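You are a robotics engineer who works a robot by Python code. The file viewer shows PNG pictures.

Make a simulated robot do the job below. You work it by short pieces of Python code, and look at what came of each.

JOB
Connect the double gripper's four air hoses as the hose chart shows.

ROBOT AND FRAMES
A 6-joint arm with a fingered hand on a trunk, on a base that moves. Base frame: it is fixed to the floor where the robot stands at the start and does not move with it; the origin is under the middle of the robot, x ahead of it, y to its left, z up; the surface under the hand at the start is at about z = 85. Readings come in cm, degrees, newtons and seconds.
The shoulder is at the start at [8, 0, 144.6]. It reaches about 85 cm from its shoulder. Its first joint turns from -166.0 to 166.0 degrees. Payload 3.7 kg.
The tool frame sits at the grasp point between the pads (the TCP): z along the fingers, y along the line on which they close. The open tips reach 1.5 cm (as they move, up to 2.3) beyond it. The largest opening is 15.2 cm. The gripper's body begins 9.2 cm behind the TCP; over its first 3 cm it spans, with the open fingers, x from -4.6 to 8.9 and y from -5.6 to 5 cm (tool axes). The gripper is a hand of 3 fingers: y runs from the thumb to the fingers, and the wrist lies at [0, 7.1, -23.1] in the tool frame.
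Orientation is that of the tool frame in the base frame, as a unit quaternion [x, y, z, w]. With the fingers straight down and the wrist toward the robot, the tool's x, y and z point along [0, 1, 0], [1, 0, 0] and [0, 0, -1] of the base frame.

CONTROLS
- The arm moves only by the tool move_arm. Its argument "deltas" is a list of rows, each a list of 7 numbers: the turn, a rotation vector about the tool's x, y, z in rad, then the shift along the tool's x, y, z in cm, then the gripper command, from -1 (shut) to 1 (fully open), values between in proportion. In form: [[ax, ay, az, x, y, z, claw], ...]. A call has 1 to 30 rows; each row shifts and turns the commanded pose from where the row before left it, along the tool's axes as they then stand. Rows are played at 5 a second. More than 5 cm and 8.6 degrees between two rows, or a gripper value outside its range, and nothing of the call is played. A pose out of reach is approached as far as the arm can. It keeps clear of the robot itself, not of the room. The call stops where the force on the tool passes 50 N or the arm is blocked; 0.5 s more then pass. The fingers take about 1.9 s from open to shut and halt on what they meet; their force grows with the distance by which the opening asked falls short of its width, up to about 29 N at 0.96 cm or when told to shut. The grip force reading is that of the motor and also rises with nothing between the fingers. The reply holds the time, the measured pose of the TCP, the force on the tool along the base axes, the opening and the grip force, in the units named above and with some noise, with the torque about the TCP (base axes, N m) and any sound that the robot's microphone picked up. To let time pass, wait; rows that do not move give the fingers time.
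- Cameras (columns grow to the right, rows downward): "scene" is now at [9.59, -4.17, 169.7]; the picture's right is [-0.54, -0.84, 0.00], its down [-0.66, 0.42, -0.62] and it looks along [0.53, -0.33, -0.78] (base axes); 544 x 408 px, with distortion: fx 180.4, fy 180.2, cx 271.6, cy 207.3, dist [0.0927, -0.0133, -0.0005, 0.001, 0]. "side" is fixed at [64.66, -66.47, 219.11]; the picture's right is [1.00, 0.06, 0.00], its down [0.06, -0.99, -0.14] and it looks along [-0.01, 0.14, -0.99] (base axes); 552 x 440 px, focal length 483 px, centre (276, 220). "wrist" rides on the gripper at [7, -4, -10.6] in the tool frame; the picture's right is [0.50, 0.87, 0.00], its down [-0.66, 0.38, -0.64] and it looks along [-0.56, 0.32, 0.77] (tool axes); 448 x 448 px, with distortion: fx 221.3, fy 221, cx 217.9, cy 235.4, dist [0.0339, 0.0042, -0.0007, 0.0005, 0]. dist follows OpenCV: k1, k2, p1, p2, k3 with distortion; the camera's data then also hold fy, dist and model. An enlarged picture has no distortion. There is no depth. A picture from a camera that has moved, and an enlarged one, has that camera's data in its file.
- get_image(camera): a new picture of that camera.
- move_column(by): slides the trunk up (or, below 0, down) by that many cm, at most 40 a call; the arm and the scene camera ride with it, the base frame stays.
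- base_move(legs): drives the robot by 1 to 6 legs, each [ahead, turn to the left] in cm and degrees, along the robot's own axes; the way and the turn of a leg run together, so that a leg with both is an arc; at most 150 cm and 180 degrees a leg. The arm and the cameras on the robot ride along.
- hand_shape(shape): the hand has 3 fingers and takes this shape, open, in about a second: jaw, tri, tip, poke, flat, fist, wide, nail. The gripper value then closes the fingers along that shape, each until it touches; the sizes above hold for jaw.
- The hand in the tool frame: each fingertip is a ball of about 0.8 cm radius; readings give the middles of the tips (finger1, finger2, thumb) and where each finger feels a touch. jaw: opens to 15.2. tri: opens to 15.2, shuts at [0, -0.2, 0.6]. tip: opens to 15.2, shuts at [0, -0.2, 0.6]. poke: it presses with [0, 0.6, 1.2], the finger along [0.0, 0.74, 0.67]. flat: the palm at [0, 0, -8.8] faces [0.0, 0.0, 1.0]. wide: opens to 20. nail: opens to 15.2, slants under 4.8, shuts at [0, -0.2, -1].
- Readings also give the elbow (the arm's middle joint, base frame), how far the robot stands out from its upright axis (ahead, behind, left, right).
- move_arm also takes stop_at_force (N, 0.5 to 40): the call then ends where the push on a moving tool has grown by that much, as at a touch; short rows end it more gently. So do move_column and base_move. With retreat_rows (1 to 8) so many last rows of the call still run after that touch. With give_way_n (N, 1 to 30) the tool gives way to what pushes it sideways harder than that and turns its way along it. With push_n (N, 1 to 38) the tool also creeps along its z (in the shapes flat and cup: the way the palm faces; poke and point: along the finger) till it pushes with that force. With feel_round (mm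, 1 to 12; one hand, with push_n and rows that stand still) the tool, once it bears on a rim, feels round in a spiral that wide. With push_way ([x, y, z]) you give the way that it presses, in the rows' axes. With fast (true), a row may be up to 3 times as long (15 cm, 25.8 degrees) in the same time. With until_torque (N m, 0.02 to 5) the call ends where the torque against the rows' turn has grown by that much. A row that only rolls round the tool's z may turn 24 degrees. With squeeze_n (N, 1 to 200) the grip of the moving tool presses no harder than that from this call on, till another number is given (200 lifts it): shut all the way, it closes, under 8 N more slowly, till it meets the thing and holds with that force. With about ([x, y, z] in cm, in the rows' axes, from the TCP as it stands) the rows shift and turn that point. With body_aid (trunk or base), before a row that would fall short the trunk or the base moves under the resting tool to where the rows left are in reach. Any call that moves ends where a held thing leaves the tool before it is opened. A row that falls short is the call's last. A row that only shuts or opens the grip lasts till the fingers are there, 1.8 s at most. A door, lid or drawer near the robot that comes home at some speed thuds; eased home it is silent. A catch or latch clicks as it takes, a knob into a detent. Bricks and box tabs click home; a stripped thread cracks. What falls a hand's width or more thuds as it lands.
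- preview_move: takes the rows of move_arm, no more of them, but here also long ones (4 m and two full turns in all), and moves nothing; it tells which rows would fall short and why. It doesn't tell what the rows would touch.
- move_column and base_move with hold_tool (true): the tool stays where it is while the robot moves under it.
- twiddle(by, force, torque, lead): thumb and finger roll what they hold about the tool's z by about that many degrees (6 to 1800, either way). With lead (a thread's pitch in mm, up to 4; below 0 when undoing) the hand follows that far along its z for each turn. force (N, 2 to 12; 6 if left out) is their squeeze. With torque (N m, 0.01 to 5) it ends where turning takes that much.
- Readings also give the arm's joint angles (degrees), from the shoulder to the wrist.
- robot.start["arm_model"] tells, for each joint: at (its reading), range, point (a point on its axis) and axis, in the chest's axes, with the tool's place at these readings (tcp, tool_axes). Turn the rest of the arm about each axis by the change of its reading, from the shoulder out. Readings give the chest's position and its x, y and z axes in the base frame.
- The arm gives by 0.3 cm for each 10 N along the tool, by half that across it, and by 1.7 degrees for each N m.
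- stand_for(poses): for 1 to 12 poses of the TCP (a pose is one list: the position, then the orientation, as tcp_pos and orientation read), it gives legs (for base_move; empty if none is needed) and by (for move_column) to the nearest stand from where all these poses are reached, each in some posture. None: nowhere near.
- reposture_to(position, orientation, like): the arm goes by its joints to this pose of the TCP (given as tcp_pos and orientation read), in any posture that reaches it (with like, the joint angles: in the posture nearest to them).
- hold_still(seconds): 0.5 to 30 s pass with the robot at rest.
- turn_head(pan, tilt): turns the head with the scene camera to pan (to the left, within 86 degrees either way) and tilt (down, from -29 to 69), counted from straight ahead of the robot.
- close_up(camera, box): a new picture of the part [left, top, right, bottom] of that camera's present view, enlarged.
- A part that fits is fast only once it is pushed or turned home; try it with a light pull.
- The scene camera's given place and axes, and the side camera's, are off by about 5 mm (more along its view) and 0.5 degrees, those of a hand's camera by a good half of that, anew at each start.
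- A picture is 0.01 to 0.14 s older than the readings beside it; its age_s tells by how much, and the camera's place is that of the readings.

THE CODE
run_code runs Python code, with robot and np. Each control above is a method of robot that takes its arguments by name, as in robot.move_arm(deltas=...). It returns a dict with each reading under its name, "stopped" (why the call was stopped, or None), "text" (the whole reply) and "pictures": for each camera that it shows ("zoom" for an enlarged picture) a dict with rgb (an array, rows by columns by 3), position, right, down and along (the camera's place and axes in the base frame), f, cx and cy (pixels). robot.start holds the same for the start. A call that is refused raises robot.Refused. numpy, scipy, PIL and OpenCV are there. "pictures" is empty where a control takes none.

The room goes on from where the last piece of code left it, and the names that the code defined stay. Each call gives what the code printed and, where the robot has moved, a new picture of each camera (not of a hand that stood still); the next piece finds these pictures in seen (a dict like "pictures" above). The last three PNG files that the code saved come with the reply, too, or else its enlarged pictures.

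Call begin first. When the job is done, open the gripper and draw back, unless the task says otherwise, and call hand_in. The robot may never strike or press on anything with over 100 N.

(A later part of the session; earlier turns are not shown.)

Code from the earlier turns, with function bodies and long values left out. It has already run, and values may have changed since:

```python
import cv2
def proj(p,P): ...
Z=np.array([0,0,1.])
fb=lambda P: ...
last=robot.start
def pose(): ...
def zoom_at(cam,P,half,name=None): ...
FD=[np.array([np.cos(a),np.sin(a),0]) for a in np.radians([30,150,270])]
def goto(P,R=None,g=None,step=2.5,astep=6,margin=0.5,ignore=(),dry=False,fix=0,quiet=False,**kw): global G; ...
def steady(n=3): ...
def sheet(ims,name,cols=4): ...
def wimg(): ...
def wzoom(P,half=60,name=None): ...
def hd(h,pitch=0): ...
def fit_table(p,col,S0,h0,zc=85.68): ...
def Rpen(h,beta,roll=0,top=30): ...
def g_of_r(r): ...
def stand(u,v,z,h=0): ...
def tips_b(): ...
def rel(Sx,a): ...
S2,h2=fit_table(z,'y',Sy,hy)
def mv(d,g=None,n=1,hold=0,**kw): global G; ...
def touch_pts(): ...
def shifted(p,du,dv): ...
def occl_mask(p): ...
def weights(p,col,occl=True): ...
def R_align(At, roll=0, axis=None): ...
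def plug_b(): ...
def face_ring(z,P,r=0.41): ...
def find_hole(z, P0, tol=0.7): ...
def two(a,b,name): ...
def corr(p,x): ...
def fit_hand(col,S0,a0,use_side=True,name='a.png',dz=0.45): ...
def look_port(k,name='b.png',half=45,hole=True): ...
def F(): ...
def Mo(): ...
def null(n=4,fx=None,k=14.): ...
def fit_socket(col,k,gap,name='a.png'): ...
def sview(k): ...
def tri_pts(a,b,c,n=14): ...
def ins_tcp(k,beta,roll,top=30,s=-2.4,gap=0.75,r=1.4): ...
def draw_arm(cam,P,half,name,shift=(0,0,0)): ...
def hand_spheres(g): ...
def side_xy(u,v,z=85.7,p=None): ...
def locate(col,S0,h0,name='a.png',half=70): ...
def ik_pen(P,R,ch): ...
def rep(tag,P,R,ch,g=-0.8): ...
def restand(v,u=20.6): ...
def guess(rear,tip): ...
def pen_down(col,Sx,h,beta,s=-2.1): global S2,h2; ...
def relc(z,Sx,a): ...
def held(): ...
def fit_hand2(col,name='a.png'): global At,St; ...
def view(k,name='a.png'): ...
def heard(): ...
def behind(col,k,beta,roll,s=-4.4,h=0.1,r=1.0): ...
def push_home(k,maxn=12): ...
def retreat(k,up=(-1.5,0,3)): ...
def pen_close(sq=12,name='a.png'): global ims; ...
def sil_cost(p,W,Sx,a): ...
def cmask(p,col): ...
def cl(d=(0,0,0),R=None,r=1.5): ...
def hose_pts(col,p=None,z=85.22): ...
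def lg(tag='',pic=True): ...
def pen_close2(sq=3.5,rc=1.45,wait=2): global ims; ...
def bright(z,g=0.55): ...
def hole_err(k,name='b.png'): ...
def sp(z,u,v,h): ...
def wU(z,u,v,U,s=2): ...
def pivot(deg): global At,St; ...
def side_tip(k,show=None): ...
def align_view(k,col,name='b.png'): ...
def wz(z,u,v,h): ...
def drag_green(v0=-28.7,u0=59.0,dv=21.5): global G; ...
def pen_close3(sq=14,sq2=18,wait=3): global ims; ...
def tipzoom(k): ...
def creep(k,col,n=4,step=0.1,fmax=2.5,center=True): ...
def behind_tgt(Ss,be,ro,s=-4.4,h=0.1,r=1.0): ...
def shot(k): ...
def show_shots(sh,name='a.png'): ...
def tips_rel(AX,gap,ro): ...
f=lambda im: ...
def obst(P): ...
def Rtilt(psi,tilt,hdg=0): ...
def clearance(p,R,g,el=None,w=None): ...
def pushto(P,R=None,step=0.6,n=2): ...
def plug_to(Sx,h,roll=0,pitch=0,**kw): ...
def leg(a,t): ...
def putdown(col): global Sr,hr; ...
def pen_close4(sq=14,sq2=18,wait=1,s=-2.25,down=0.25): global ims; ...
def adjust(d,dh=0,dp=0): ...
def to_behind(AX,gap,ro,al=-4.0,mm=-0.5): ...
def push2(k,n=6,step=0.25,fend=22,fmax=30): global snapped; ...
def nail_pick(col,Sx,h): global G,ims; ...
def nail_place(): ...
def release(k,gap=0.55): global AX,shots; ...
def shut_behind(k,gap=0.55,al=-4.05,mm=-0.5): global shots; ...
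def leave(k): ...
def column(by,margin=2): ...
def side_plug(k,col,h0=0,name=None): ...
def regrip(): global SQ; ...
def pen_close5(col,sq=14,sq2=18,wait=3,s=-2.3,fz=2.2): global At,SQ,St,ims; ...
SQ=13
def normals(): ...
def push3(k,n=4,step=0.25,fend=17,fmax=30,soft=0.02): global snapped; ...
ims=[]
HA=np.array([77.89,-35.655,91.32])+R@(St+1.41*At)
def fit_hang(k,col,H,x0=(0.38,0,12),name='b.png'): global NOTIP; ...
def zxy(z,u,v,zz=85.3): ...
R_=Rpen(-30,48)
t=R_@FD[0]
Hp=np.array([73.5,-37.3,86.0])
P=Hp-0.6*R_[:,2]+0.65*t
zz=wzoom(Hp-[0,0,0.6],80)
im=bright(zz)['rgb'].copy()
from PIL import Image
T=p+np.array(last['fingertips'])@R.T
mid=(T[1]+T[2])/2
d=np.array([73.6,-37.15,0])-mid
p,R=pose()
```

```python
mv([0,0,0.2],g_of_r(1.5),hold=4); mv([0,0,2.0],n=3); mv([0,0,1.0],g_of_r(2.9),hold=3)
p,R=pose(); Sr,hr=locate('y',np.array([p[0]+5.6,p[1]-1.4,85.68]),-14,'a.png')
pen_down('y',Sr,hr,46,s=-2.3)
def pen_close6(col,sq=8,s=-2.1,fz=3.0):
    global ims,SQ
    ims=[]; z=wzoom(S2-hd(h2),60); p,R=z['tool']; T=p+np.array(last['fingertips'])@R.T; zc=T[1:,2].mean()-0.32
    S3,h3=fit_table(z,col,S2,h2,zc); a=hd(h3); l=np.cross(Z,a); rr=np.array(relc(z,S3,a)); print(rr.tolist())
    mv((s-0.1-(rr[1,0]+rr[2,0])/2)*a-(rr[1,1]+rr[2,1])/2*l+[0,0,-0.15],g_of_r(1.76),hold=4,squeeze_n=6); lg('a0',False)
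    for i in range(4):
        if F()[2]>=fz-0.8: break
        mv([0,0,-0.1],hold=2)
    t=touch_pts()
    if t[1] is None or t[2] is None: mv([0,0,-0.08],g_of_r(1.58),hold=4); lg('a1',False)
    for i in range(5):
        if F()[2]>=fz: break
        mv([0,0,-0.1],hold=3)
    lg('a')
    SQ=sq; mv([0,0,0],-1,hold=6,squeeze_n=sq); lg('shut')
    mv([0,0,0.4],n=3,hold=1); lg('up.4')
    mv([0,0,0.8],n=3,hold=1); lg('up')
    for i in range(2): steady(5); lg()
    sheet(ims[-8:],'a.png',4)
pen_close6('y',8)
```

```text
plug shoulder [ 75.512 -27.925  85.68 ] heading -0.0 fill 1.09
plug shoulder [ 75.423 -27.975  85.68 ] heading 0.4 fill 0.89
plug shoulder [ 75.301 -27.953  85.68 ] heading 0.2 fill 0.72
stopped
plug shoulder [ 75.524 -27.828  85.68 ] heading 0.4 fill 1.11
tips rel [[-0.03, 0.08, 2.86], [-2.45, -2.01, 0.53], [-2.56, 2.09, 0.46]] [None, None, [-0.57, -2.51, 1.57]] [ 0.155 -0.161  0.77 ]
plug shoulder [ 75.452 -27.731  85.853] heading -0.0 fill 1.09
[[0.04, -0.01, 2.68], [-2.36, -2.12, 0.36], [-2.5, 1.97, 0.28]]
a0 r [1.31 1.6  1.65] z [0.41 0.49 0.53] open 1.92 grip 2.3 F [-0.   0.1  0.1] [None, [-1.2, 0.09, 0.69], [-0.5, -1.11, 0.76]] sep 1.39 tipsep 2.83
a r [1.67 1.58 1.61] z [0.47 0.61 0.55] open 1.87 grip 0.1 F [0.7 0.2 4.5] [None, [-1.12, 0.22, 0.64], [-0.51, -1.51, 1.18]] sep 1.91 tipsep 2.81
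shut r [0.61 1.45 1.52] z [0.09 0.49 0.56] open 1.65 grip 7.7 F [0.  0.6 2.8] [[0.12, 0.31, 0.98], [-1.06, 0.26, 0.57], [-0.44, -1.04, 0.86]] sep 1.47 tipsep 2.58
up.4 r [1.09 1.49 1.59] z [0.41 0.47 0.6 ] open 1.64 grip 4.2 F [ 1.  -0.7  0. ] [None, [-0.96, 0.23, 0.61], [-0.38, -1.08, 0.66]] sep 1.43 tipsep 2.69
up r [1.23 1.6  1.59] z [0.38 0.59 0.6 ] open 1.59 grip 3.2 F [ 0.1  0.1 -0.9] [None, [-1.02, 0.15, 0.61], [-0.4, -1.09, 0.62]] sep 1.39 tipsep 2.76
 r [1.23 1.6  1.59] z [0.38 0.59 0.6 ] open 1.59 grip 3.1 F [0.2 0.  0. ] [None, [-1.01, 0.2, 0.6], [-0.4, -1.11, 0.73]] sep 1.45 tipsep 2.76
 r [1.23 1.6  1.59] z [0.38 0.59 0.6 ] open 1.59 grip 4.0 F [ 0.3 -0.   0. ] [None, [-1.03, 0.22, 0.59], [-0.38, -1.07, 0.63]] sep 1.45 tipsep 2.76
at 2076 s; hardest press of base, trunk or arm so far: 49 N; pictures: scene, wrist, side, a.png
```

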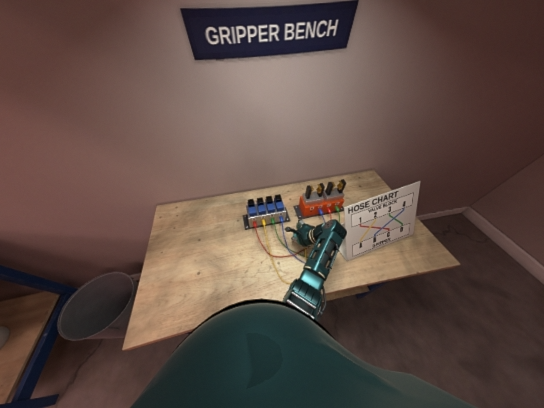

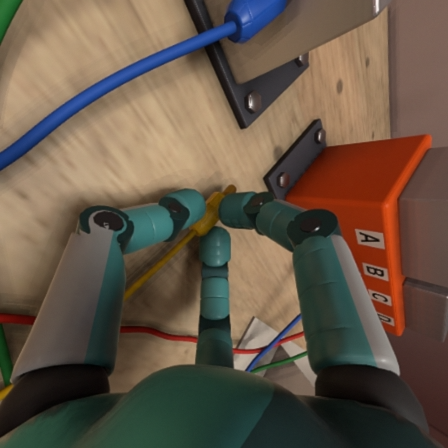

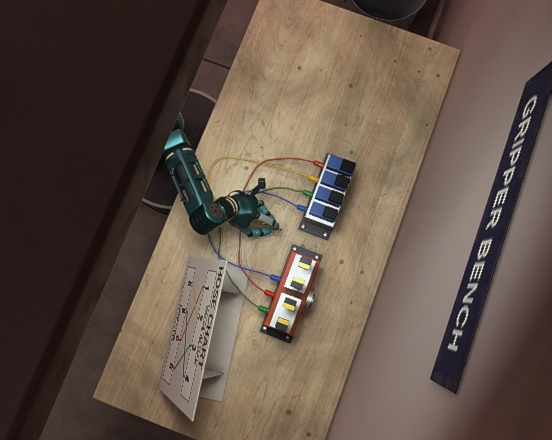

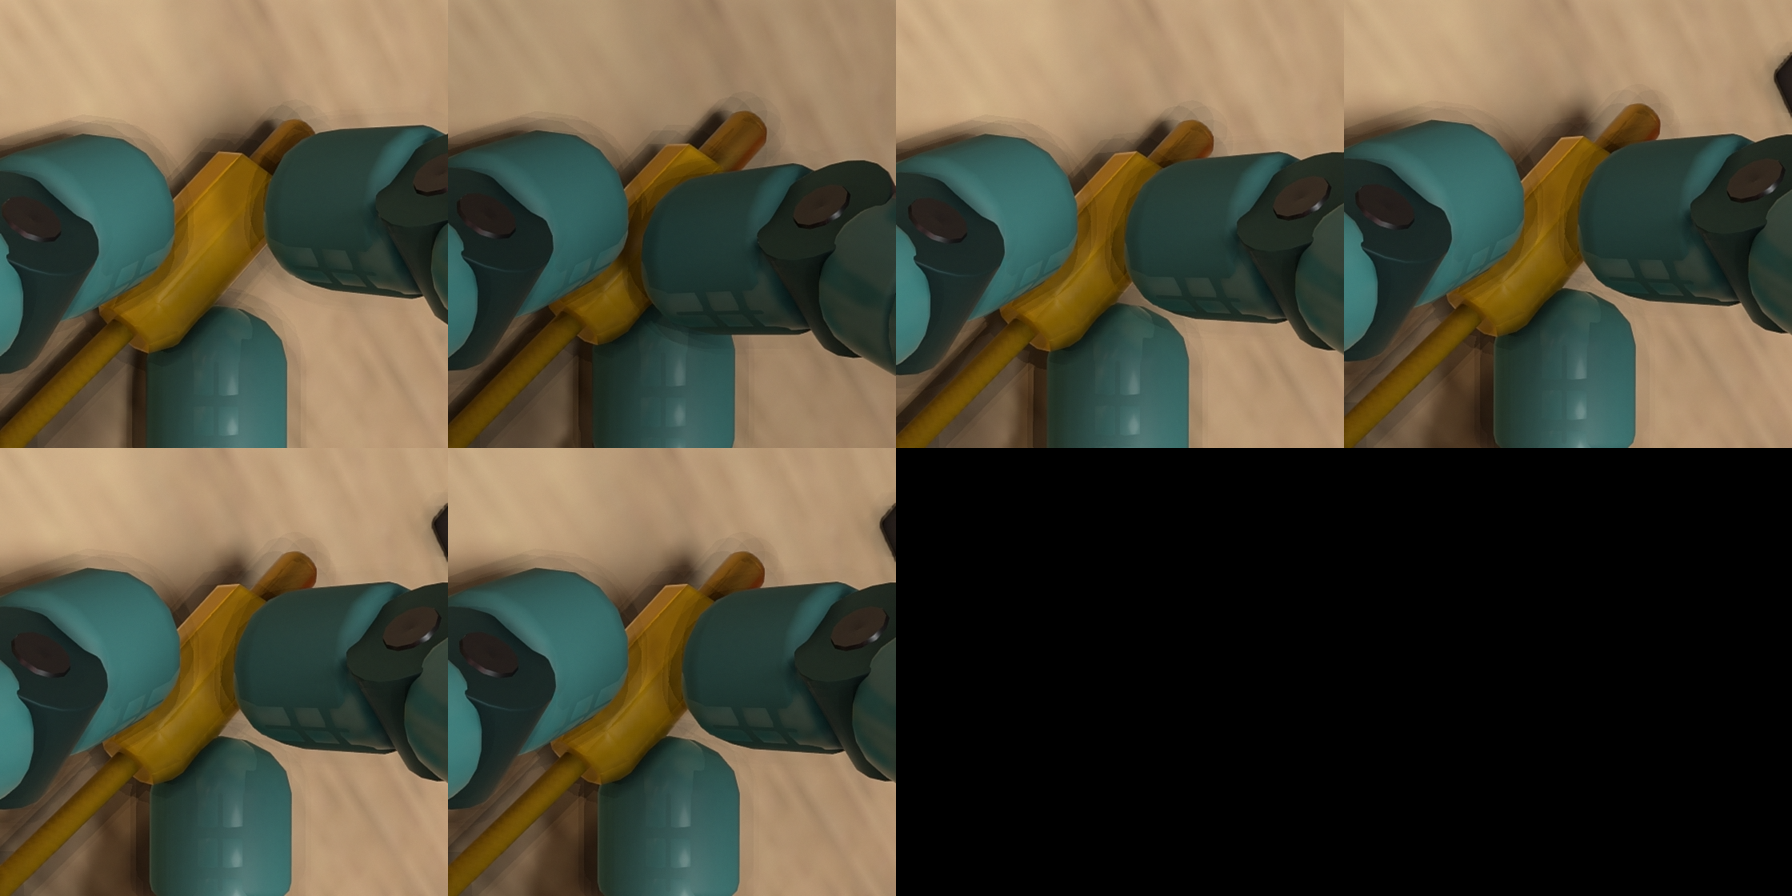

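```python
ims=[]
for sq in (9,11):
    SQ=sq; mv([0,0,0],-1,hold=5,squeeze_n=sq); lg('sq%d'%sq); steady(3); lg()
    T=np.array(last['fingertips'])
    if np.linalg.norm(T[1]-T[2])<2.4: break
sheet(ims[-8:],'a.png',4); print(last['text'])
```

```text
sq9 r [1.04 1.53 1.59] z [0.39 0.58 0.6 ] open 1.54 grip 3.7 F [-0.  -0.   0.2] [None, [-0.95, 0.2, 0.63], [-0.39, -1.11, 0.73]] sep 1.43 tipsep 2.66
 r [1.04 1.53 1.59] z [0.39 0.58 0.6 ] open 1.54 grip 4.0 F [-0.   0.2  0.1] [None, [-1.05, 0.21, 0.59], [-0.4, -1.09, 0.62]] sep 1.45 tipsep 2.66
sq11 r [1.03 1.53 1.59] z [0.31 0.58 0.6 ] open 1.58 grip 4.6 F [ 0.1  0.  -0.4] [None, [-0.98, 0.21, 0.58], [-0.43, -1.08, 0.74]] sep 1.41 tipsep 2.66
 r [1.03 1.5  1.59] z [0.31 0.61 0.6 ] open 1.59 grip 4.8 F [-0.2  0.  -0.1] [None, [-1.02, 0.23, 0.58], [-0.41, -1.08, 0.71]] sep 1.45 tipsep 2.67
clock: 2081.9
tcp_pos: [61.98, -48.55, 88.1]
orientation: [0.92, 0.107, 0.345, 0.152]
force: [-0.5, 0.6, -0.4]
mean force: [-0.15, 0.07, -0.1]
moment: [-0.02, 0.01, 0.01]
opening: 1.59
grip_force: 4.8
shape: jaw
fingertips: [[0.86, 0.56, 0.31], [-1.3, 0.74, 0.61], [0.0, -1.59, 0.6]]
touch: [-, [-1.02, 0.23, 0.58], [-0.41, -1.08, 0.71]]
joint angles: [41.7, 23.5, 0.0, 71.2, 38.6, -103.7, 8.0]
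elbow: [34.71, -27.22, 108.34]
trunk travel left (down, up): [-74.4, 9.6]
robot x, y, heading: [19.0, -9.82, -20.0]
stands out: [55.9, 26.8, 30.4, 35.0]
chest position: [19.29, -9.54, 138.2]
chest axes: [[0.9396, -0.3424, 0.0], [0.3424, 0.9396, 0.0001], [0.0, -0.0001, 1.0]]
head pan, tilt: [-10.0, 52.0]
hardest press of base, trunk or arm so far: 49 N
stops so far: 1
at 2082 s; hardest press of base, trunk or arm so far: 49 N; pictures: scene, wrist, side, a.png
```

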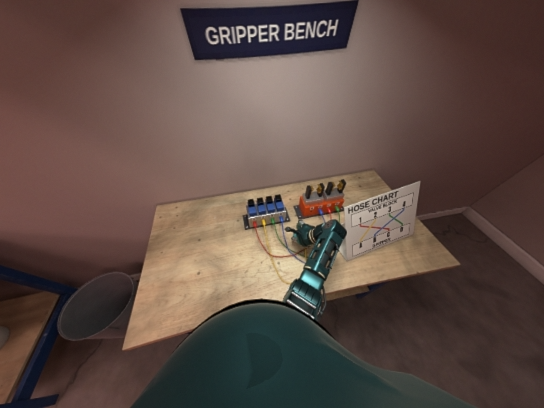

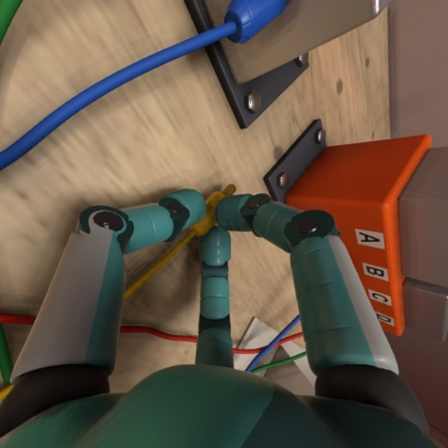

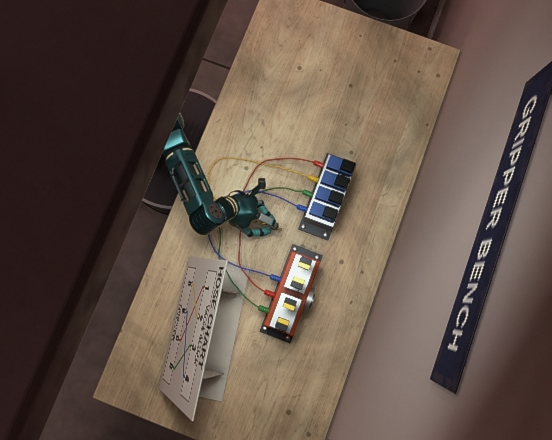

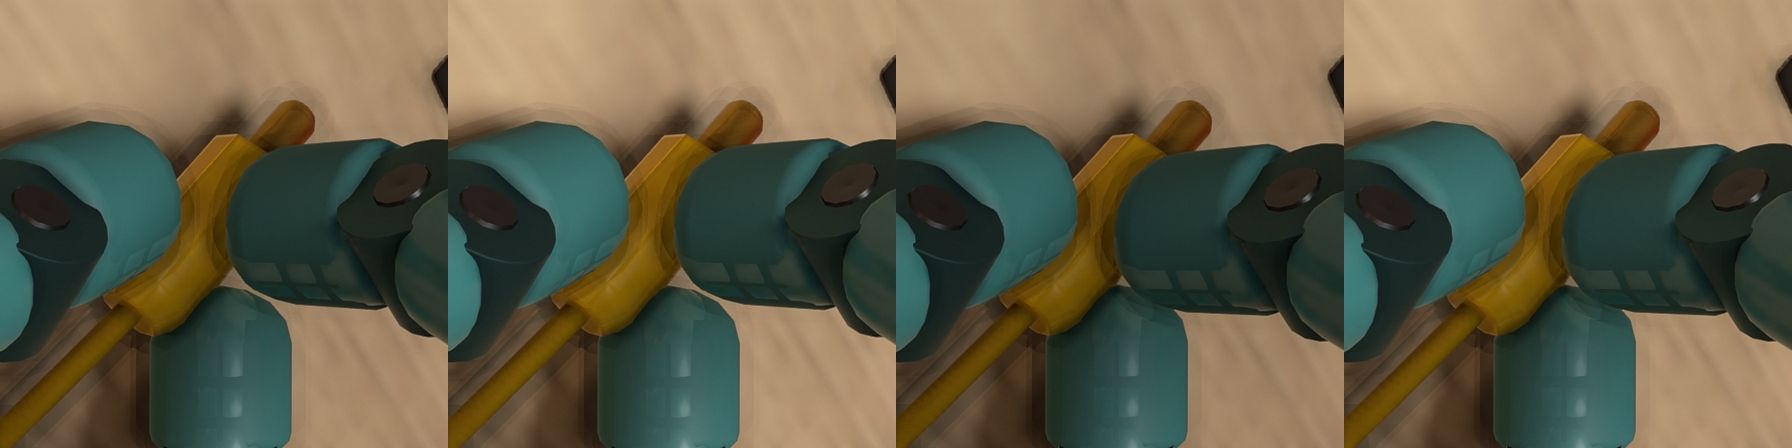

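```python
ims=[]
for sq in (14,17):
    SQ=sq; mv([0,0,0],-1,hold=5,squeeze_n=sq); lg('sq%d'%sq); steady(3); lg()
    T=np.array(last['fingertips'])
    if np.linalg.norm(T[1]-T[2])<2.4 or touch_pts()[0] is not None: break
sheet(ims[-8:],'a.png',4)
St=np.array([0.35,0.3,2.35]); At=np.cos(np.radians(46))*Z+np.sin(np.radians(46))*FD[0]
St,At=fit_hand('y',*plug_b(),use_side=False,dz=0.35,name='b.png'); print('beta',np.degrees(np.arccos(At[2])))
```

```text
sq14 r [0.67 1.5  1.5 ] z [0.19 0.61 0.59] open 1.58 grip 6.0 F [ 0.2  0.  -0.1] [None, [-1.07, 0.21, 0.67], [-0.37, -1.14, 0.64]] sep 1.52 tipsep 2.61
 r [0.67 1.4  1.5 ] z [0.19 0.44 0.59] open 1.52 grip 6.6 F [ 0.2 -0.2 -0.2] [None, [-0.97, 0.18, 0.54], [-0.45, -1.16, 0.69]] sep 1.45 tipsep 2.52
sq17 r [0.6 1.4 1.5] z [0.14 0.44 0.59] open 1.49 grip 7.6 F [ 0.1 -0.1 -0.1] [None, [-1.05, 0.21, 0.51], [-0.44, -1.09, 0.63]] sep 1.44 tipsep 2.52
 r [0.6  1.32 1.42] z [0.14 0.43 0.37] open 1.5 grip 7.9 F [-0.5 -0.2 -0.1] [None, [-0.96, 0.05, 0.62], [-0.45, -1.01, 0.7]] sep 1.18 tipsep 2.38
in hand: S [ 75.459 -27.82   86.815] heading -0.1 pitch -2.1 tool S [0.353 0.22  2.139] a [0.594 0.351 0.724] shift [ 0.268 -0.016]
   tips rel [[-1.32, -0.04, 1.51], [-1.95, -1.16, 0.43], [-2.08, 1.22, 0.39]]
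beta 43.62892309582809
at 2088 s; hardest press of base, trunk or arm so far: 49 N; pictures: scene, wrist, side, a.png, b.png
```

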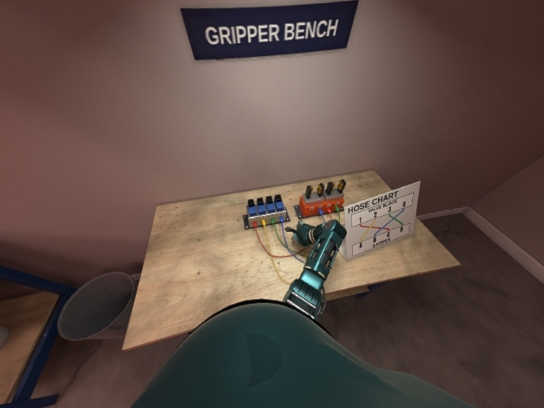

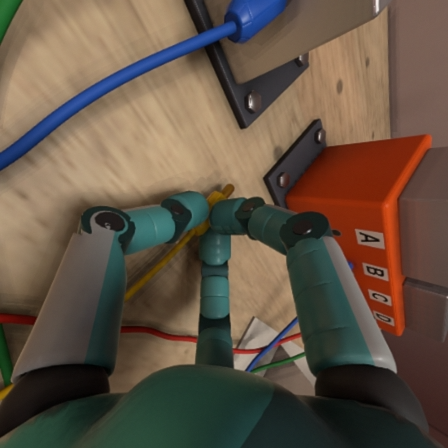

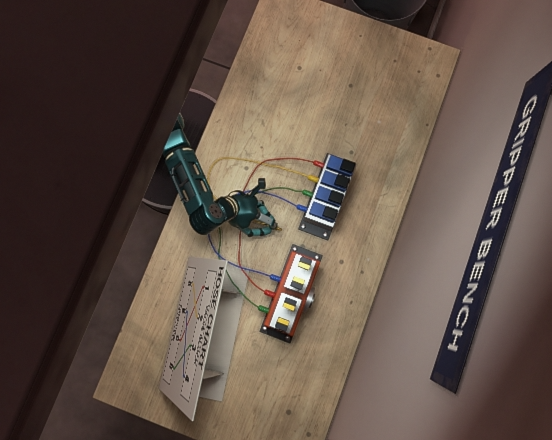

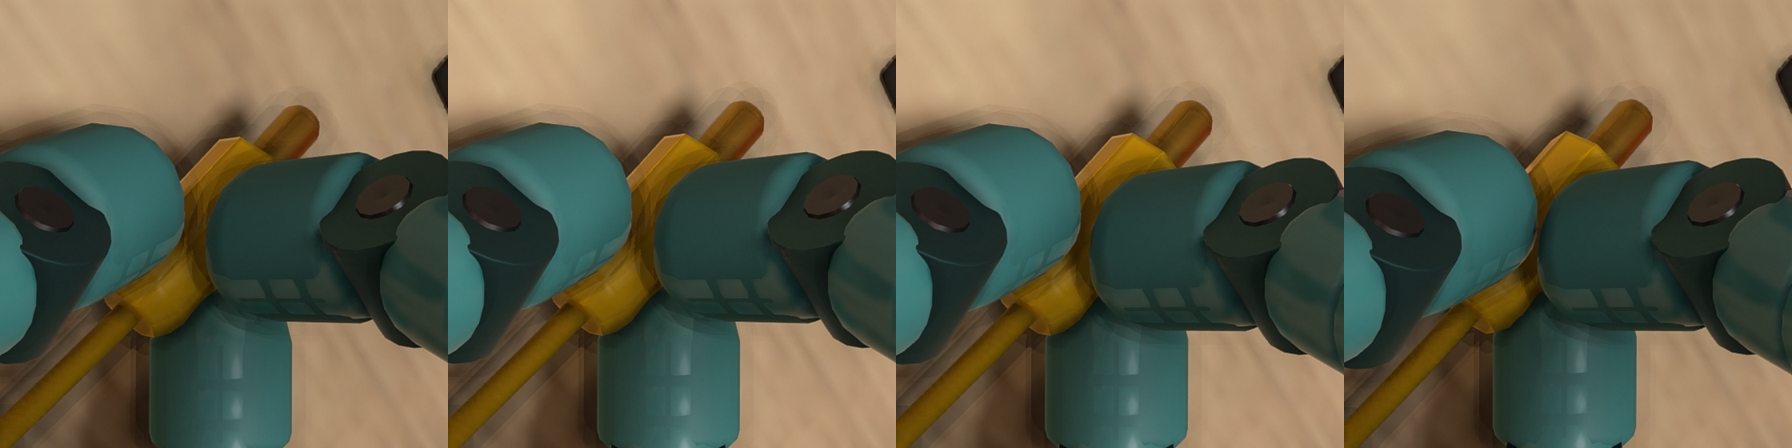

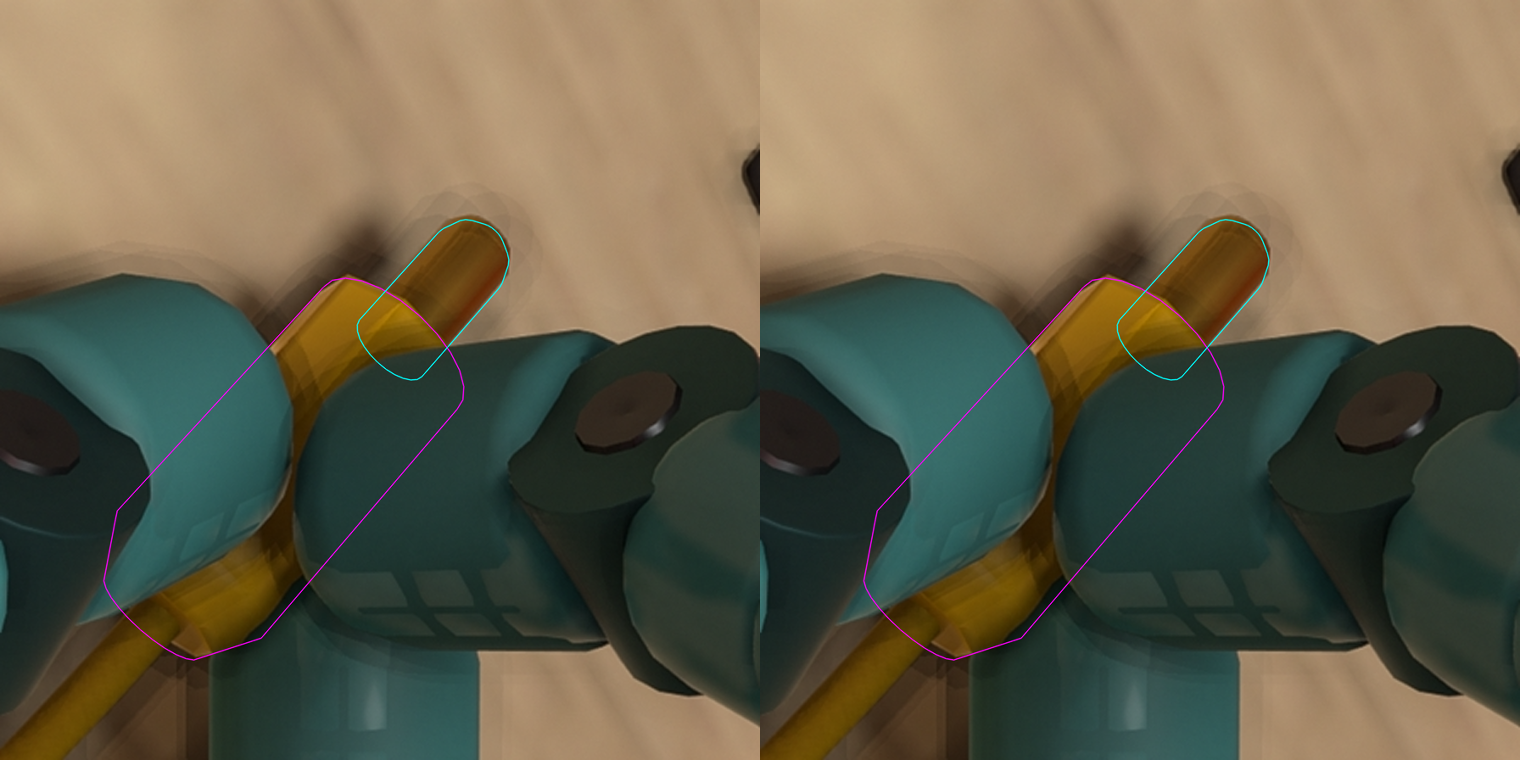

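```python
ims=[]; SQ=13; mv([0,0,0],-1,hold=4,squeeze_n=SQ); lg('sq13'); steady(4); lg()
assert sum(t is not None for t in touch_pts())>=2
St,At=fit_hand('y',*plug_b(),use_side=False,dz=0.4,name='a.png'); St=St+0.05*At
ro=36; Sx,a=plug_b()
plug_to(Sx+[0.0,-1.5,2.0],0,10,step=0.7,astep=3,margin=0.8,ignore=('table',),quiet=True); lg('t1')
assert sum(t is not None for t in touch_pts())>=2
plug_to(HA-[3.2,-0.7,0],0,ro,step=0.7,astep=3,margin=1.0); lg('t2')
assert sum(t is not None for t in touch_pts())>=2
plug_to(HA-[2.6,-0.05,0],0,ro,step=0.7,astep=3,margin=1.0,quiet=True)
steady(1); hh,e,dc=align_view('A','y')
```

```text
sq13 r [0.33 1.2  1.28] z [0.03 0.46 0.64] open 1.13 grip 10.0 F [-0.   0.1 -0. ] [None, [-0.88, 0.15, 0.65], [-0.37, -0.84, 0.7]] sep 1.11 tipsep 2.14
 r [0.2  1.2  1.35] z [-0.03  0.46  0.5 ] open 1.09 grip 12.9 F [ 0.1 -0.2 -0.2] [[-0.21, -0.08, 0.54], [-0.83, 0.13, 0.73], [-0.44, -0.91, 0.68]] sep 1.11 tipsep 2.17
in hand: S [ 75.508 -27.855  86.713] heading -1.1 pitch -3.3 tool S [0.305 0.232 2.246] a [0.572 0.358 0.738] shift [0.144 0.302]
   tips rel [[-1.8, -0.01, 1.4], [-1.98, -1.02, 0.46], [-2.06, 1.15, 0.36]]
t1 r [0.2  1.2  1.35] z [-0.03  0.46  0.5 ] open 1.08 grip 13.0 F [0.5 0.8 0.6] [[-0.16, -0.07, 0.59], [-0.88, 0.06, 0.72], [-0.31, -0.96, 0.71]] sep 1.17 tipsep 2.17
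  check: ikerr 0.00 qend [ 36.  21.   0.  81.  14. -88.  -0.] {'table': (3.4, 8), 'grip': (3.6, 1), 'plugs': (3.9, 4)}
t 2095.7 tcp [ 76.152 -35.333  91.24 ] psi -126.2 z [ 0.739 -0.374 -0.561] F [-0.006 -0.316  0.5  ] open 1.11 grip 13.3 q [36.6, 21.0, 0.0, 81.1, 13.9, -87.8, -0.3]  
   > touch: [-, [-0.92, 0.06, 0.79], [-0.27, -0.9, 0.74]]
   > joints allow a turn about the tool's z of: [170.0, -160.0]
   > hardest press of base, trunk or arm so far: 49 N
   > stops so far: 1
t2 r [0.15 1.2  1.35] z [-0.1   0.46  0.5 ] open 1.11 grip 13.3 F [-0.  -0.3  0.5] [None, [-0.92, 0.06, 0.79], [-0.27, -0.9, 0.74]] sep 1.16 tipsep 2.17
   side fit: heading 1.1 gap 1.14 dV tip 0.10 dV pinch 0.18
   wrist: hole-tip [1.144 0.111 0.066] at side gap [1.144 0.111 0.066] heading 0.3 pitch 0.1 score 0.9
at 2097 s; hardest press of base, trunk or arm so far: 49 N; pictures: scene, wrist, side, a.png, b.png
```

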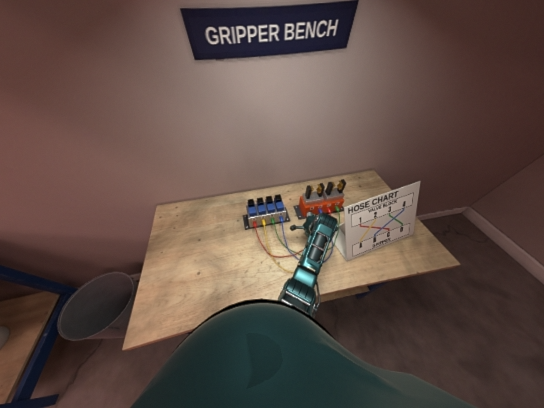

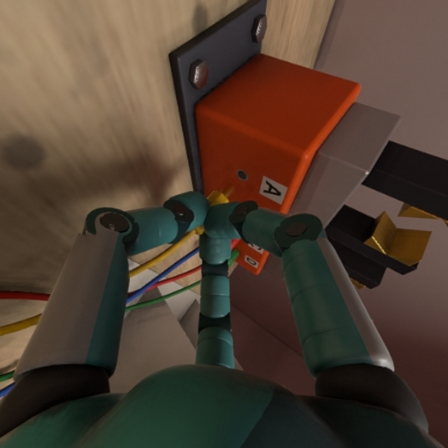

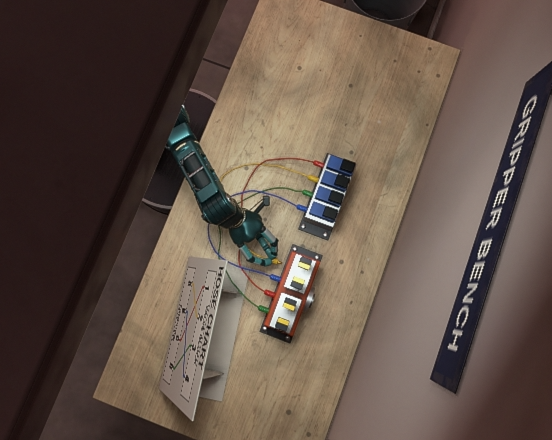

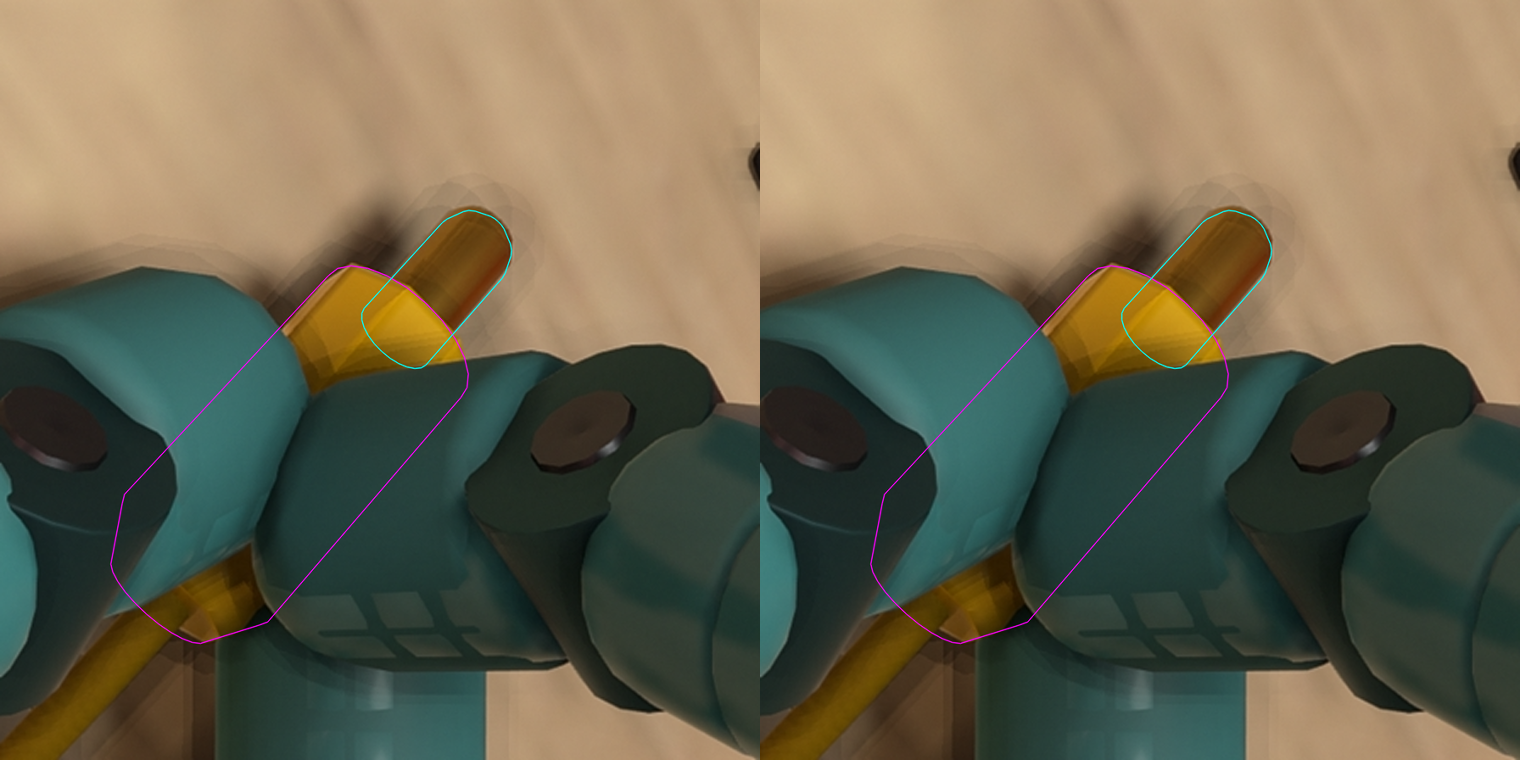

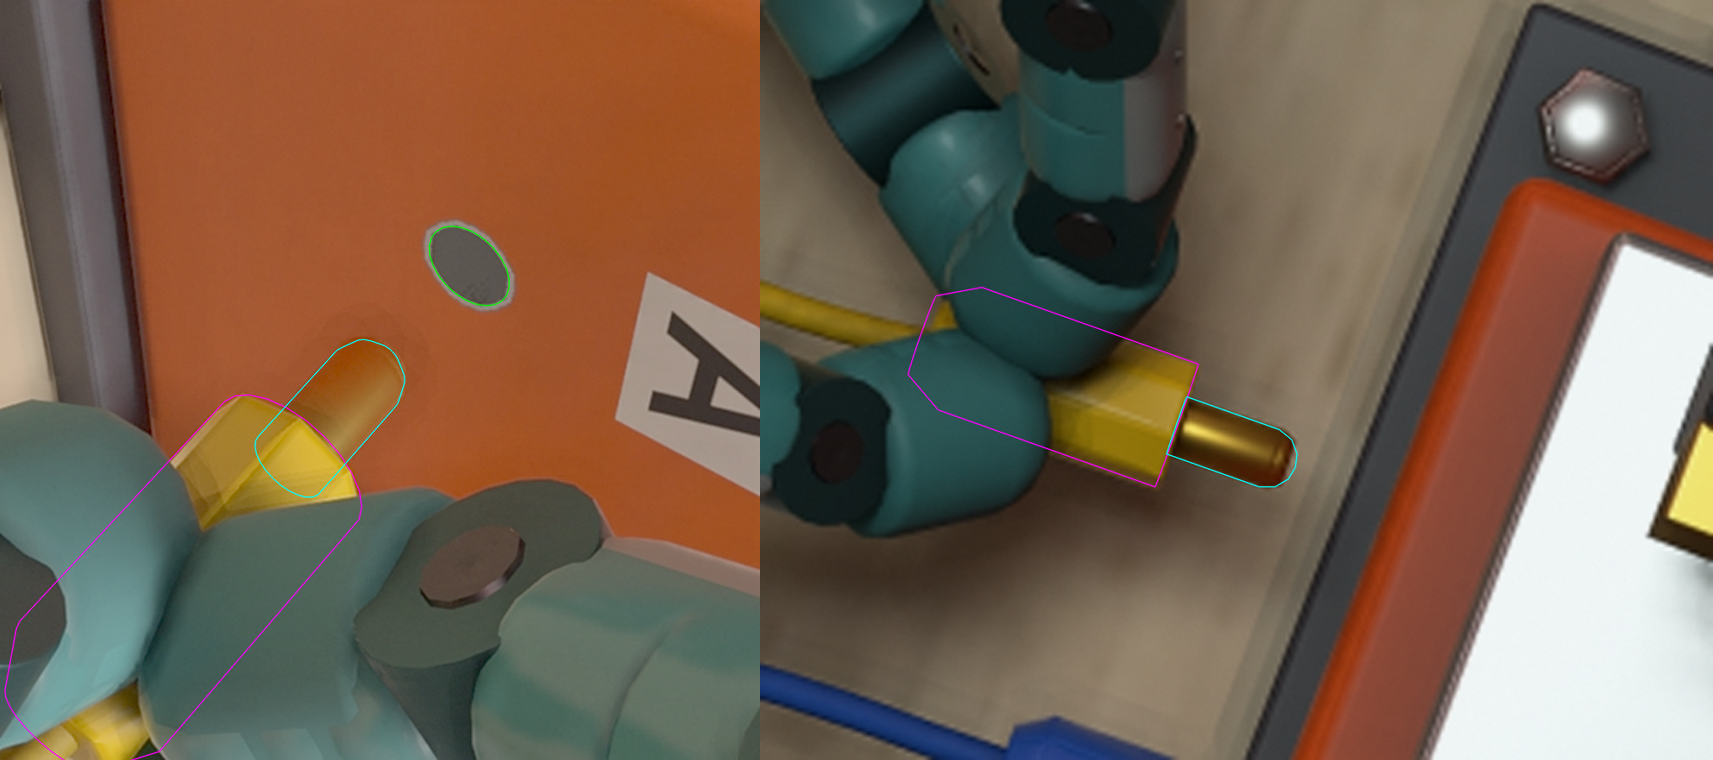

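```python
adjust([0.8,0.1,0.05],-0.9); hh,e,dc=align_view('A','y'); print(last['grip_force'],touch_pts())
if abs(e[1])<0.12 and abs(dc[2])<0.14:
    mv([0.15,e[1],0.7*dc[2]],hold=1); creep('A','y',4,step=0.11,fmax=1.8)
```

```text
side fit: heading 0.9 gap 0.24 dV tip -0.08 dV pinch -0.02
   wrist: hole-tip [ 0.283 -0.081  0.135] at side gap [ 0.237 -0.019  0.163] heading -0.5 pitch -0.4 score 1.1
12.9 [None, [-0.94, 0.07, 0.74], [-0.23, -0.88, 0.69]]
at 2099 s; hardest press of base, trunk or arm so far: 49 N; pictures: scene, wrist, side, b.png
```

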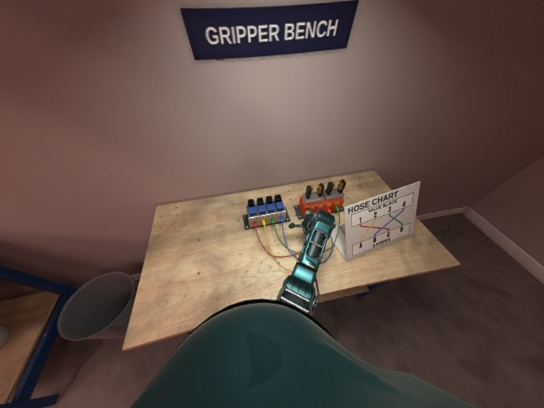

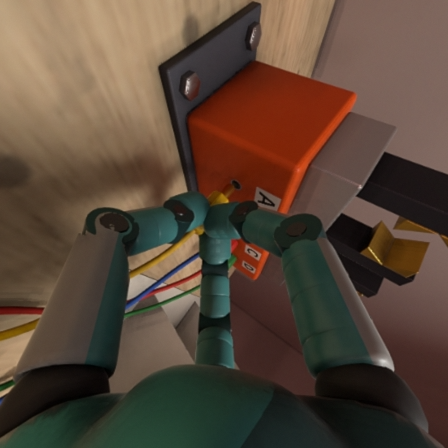

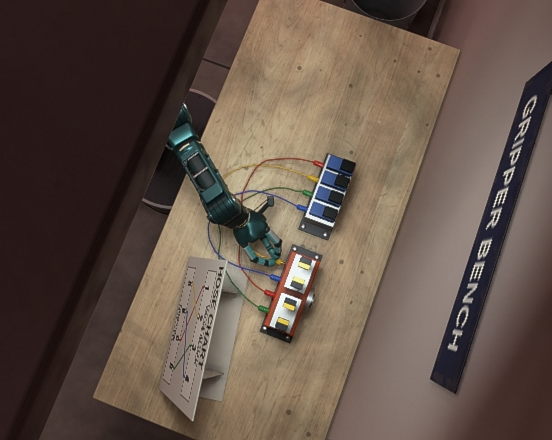

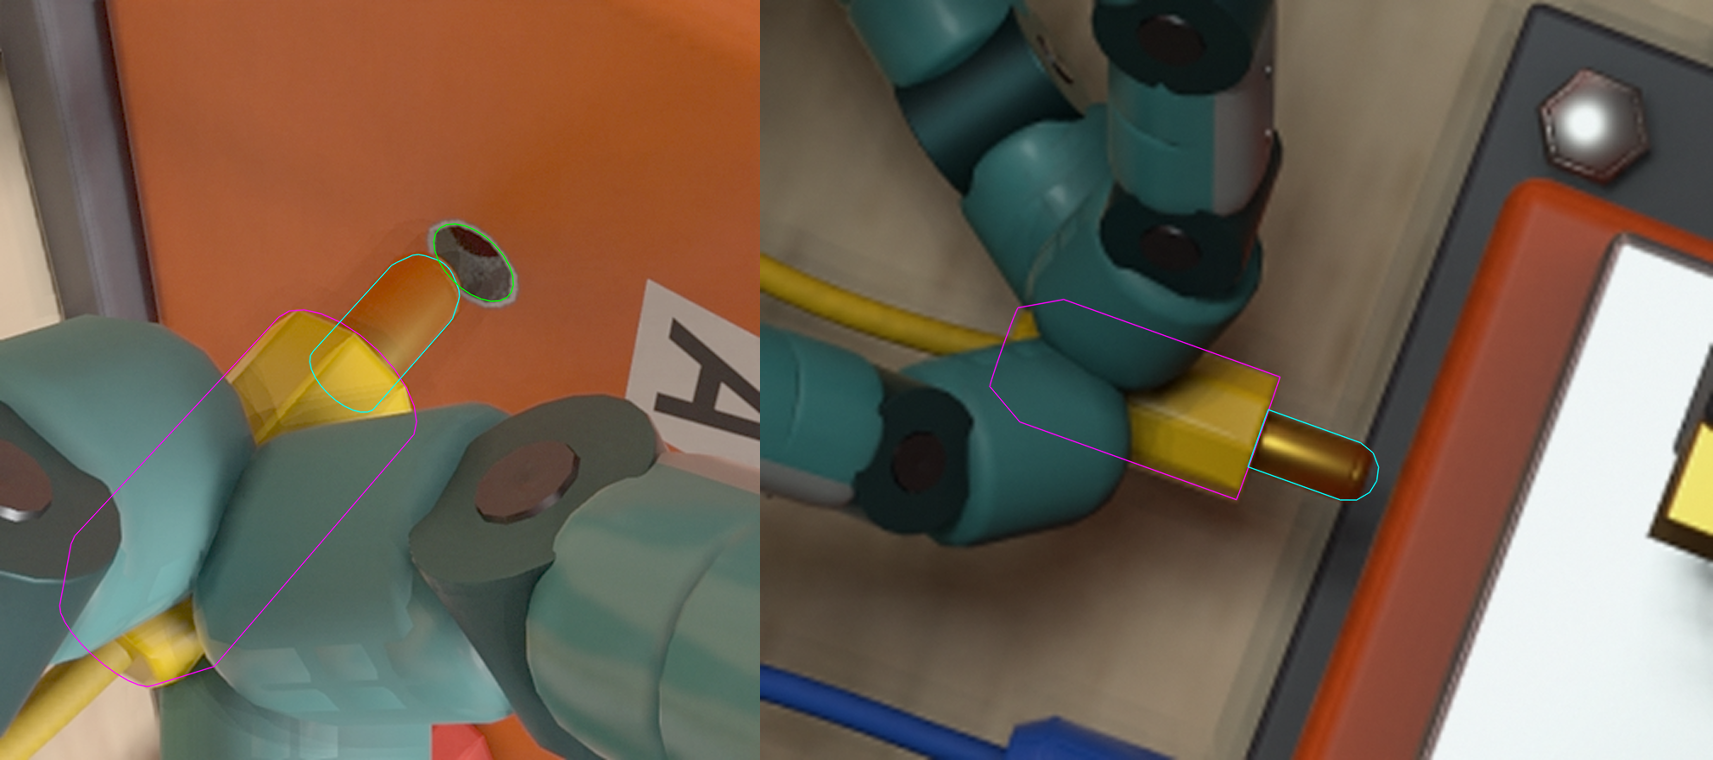

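```python
mv([0.03,-0.04,0.12],hold=2); creep('A','y',5,step=0.11,fmax=1.8)
```

```text
0 [ 77.806 -35.834  91.28 ] F [ 0.1  0.  -0.5] 12.8 [False, True, True] []
   side fit: heading 0.8 gap 0.11 dV tip 0.06 dV pinch 0.11
1 [ 77.801 -35.783  91.3  ] F [-0.1  0.1 -0. ] 13.4 [False, True, True] []
   side fit: heading 0.9 gap 0.10 dV tip -0.03 dV pinch 0.03
2 [ 78.001 -35.888  91.41 ] F [-0.1 -0.2 -0.2] 12.8 [False, True, True] []
   side fit: heading 1.3 gap 0.01 dV tip -0.00 dV pinch 0.08
3 [ 78.162 -35.901  91.27 ] F [-0.2  0.  -0.3] 13.1 [False, True, True] []
   side fit: heading 1.9 gap -0.12 dV tip 0.01 dV pinch 0.13
4 [ 78.181 -35.727  91.15 ] F [-0.2  0.3 -0.3] 13.0 [False, True, True] []
   side fit: heading 1.7 gap -0.25 dV tip -0.07 dV pinch 0.04
at 2107 s; hardest press of base, trunk or arm so far: 49 N; pictures: scene, wrist, side, a.png
```

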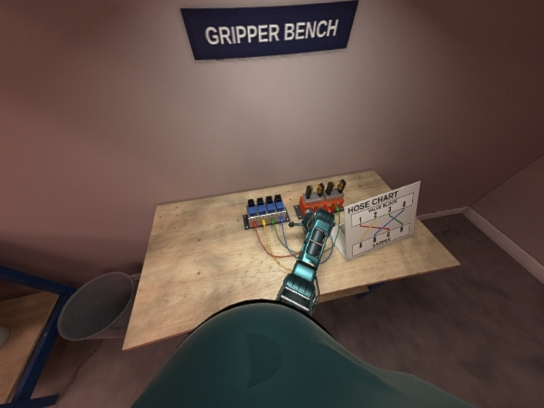

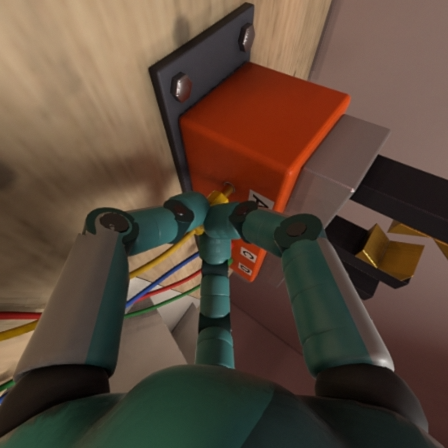

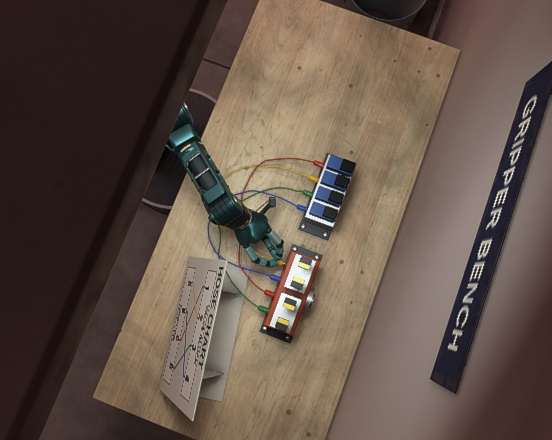

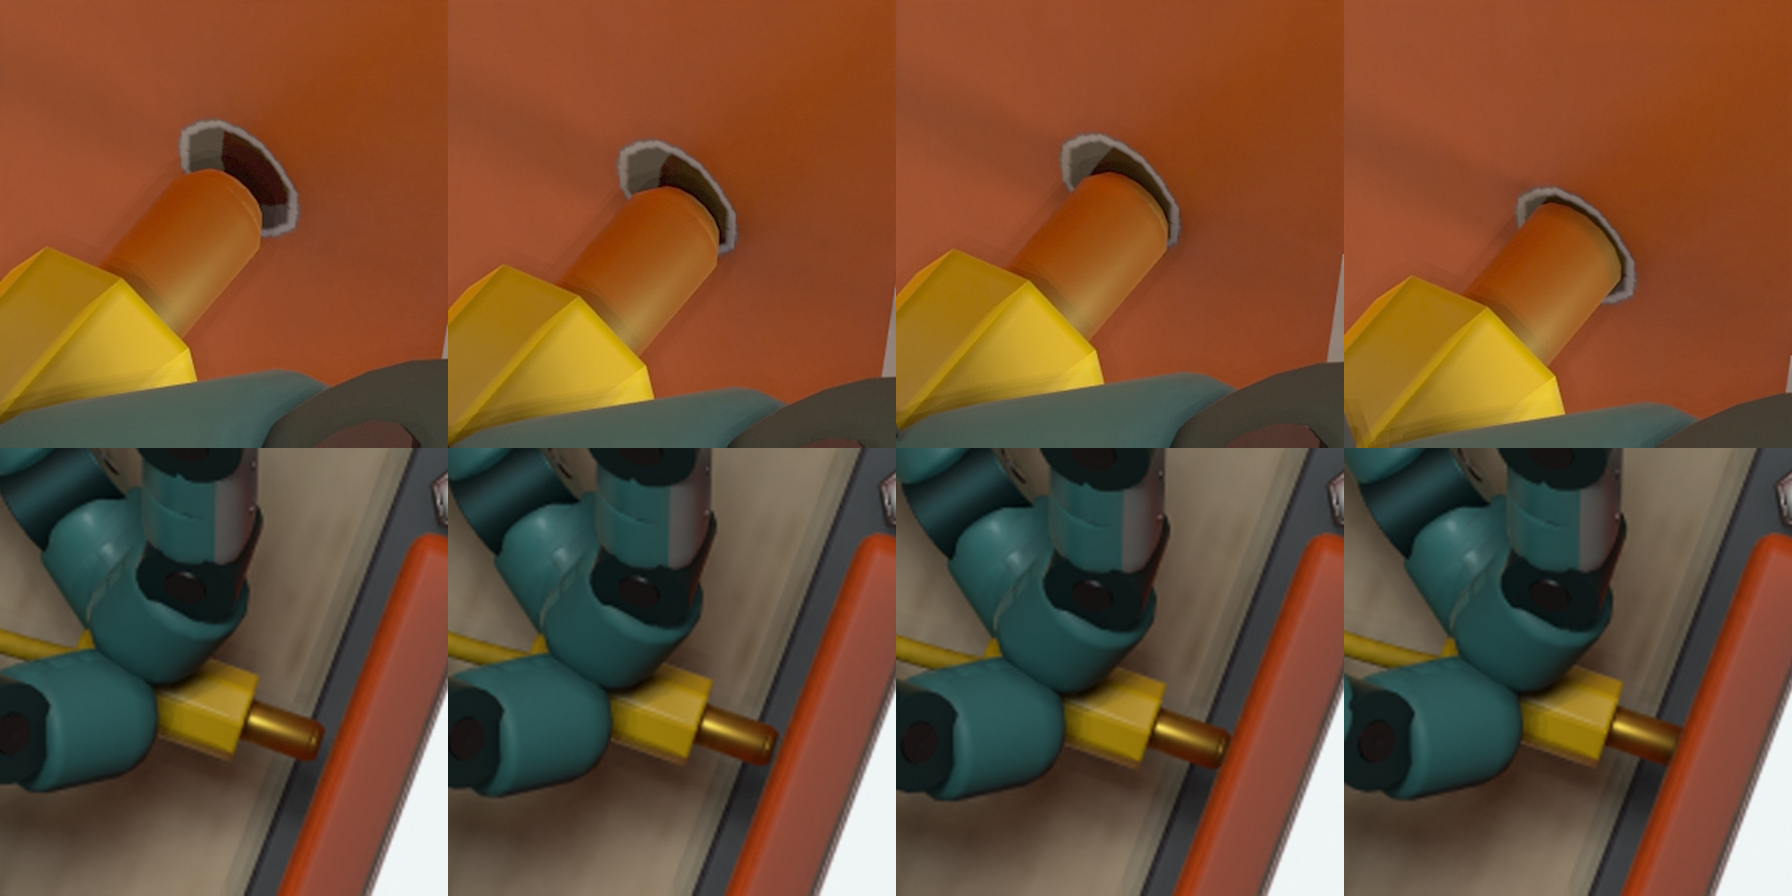

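```python
def creep2(k,col,n=4,step=0.12,fmax=4.5,deep=0.83):
    ims=[];ims2=[]; dv=0
    for i in range(n):
        mv([step,dv,0],n=2,hold=2)
        print(i,pose()[0],'F',F().round(1),last['grip_force'],touch_pts(),heard()); hh,e,im2=side_plug(k,col)
        dv=float(np.clip(0.04*(hh-1.2),-0.1,0.1)) if abs(hh-1.2)>1.2 else 0
        ims.append(tipzoom(k)); ims2.append(cv2.resize(sview(k)[:,56:496],(448,448)))
        if np.linalg.norm(F())>fmax or sum(t is not None for t in touch_pts())<2 or abs(hh)>5 or e[0]<-deep: break
    while len(ims)<4: ims.append(ims[-1]*0); ims2.append(ims2[-1]*0)
    sheet(ims[-4:]+ims2[-4:],'a.png',4)
creep2('A','y',4,fmax=3.2)
```

```text
0 [ 78.241 -35.75   91.15 ] F [-1.2 -0.3 -0.1] 13.1 [None, [-0.88, 0.03, 0.81], [-0.2, -0.92, 0.6]] []
   side fit: heading 2.4 gap -0.31 dV tip -0.08 dV pinch 0.07
1 [ 78.325 -35.651  91.38 ] F [-2.4 -0.   0. ] 12.3 [None, [-0.97, 0.07, 0.79], [-0.37, -0.89, 0.71]] []
   side fit: heading 1.2 gap -0.38 dV tip -0.07 dV pinch 0.01
2 [ 78.38  -35.728  91.3  ] F [-2.9  0.2 -0.1] 13.3 [None, [-0.88, 0.14, 0.78], [-0.3, -0.87, 0.66]] []
   side fit: heading 1.7 gap -0.45 dV tip -0.07 dV pinch 0.04
3 [ 78.522 -35.747  91.28 ] F [-4.  -0.5  0.3] 13.6 [None, [-0.88, 0.16, 0.76], [-0.36, -0.97, 0.66]] []
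   side fit: heading 1.2 gap -0.48 dV tip -0.07 dV pinch 0.01
at 2112 s; hardest press of base, trunk or arm so far: 49 N; pictures: scene, wrist, side, a.png
```

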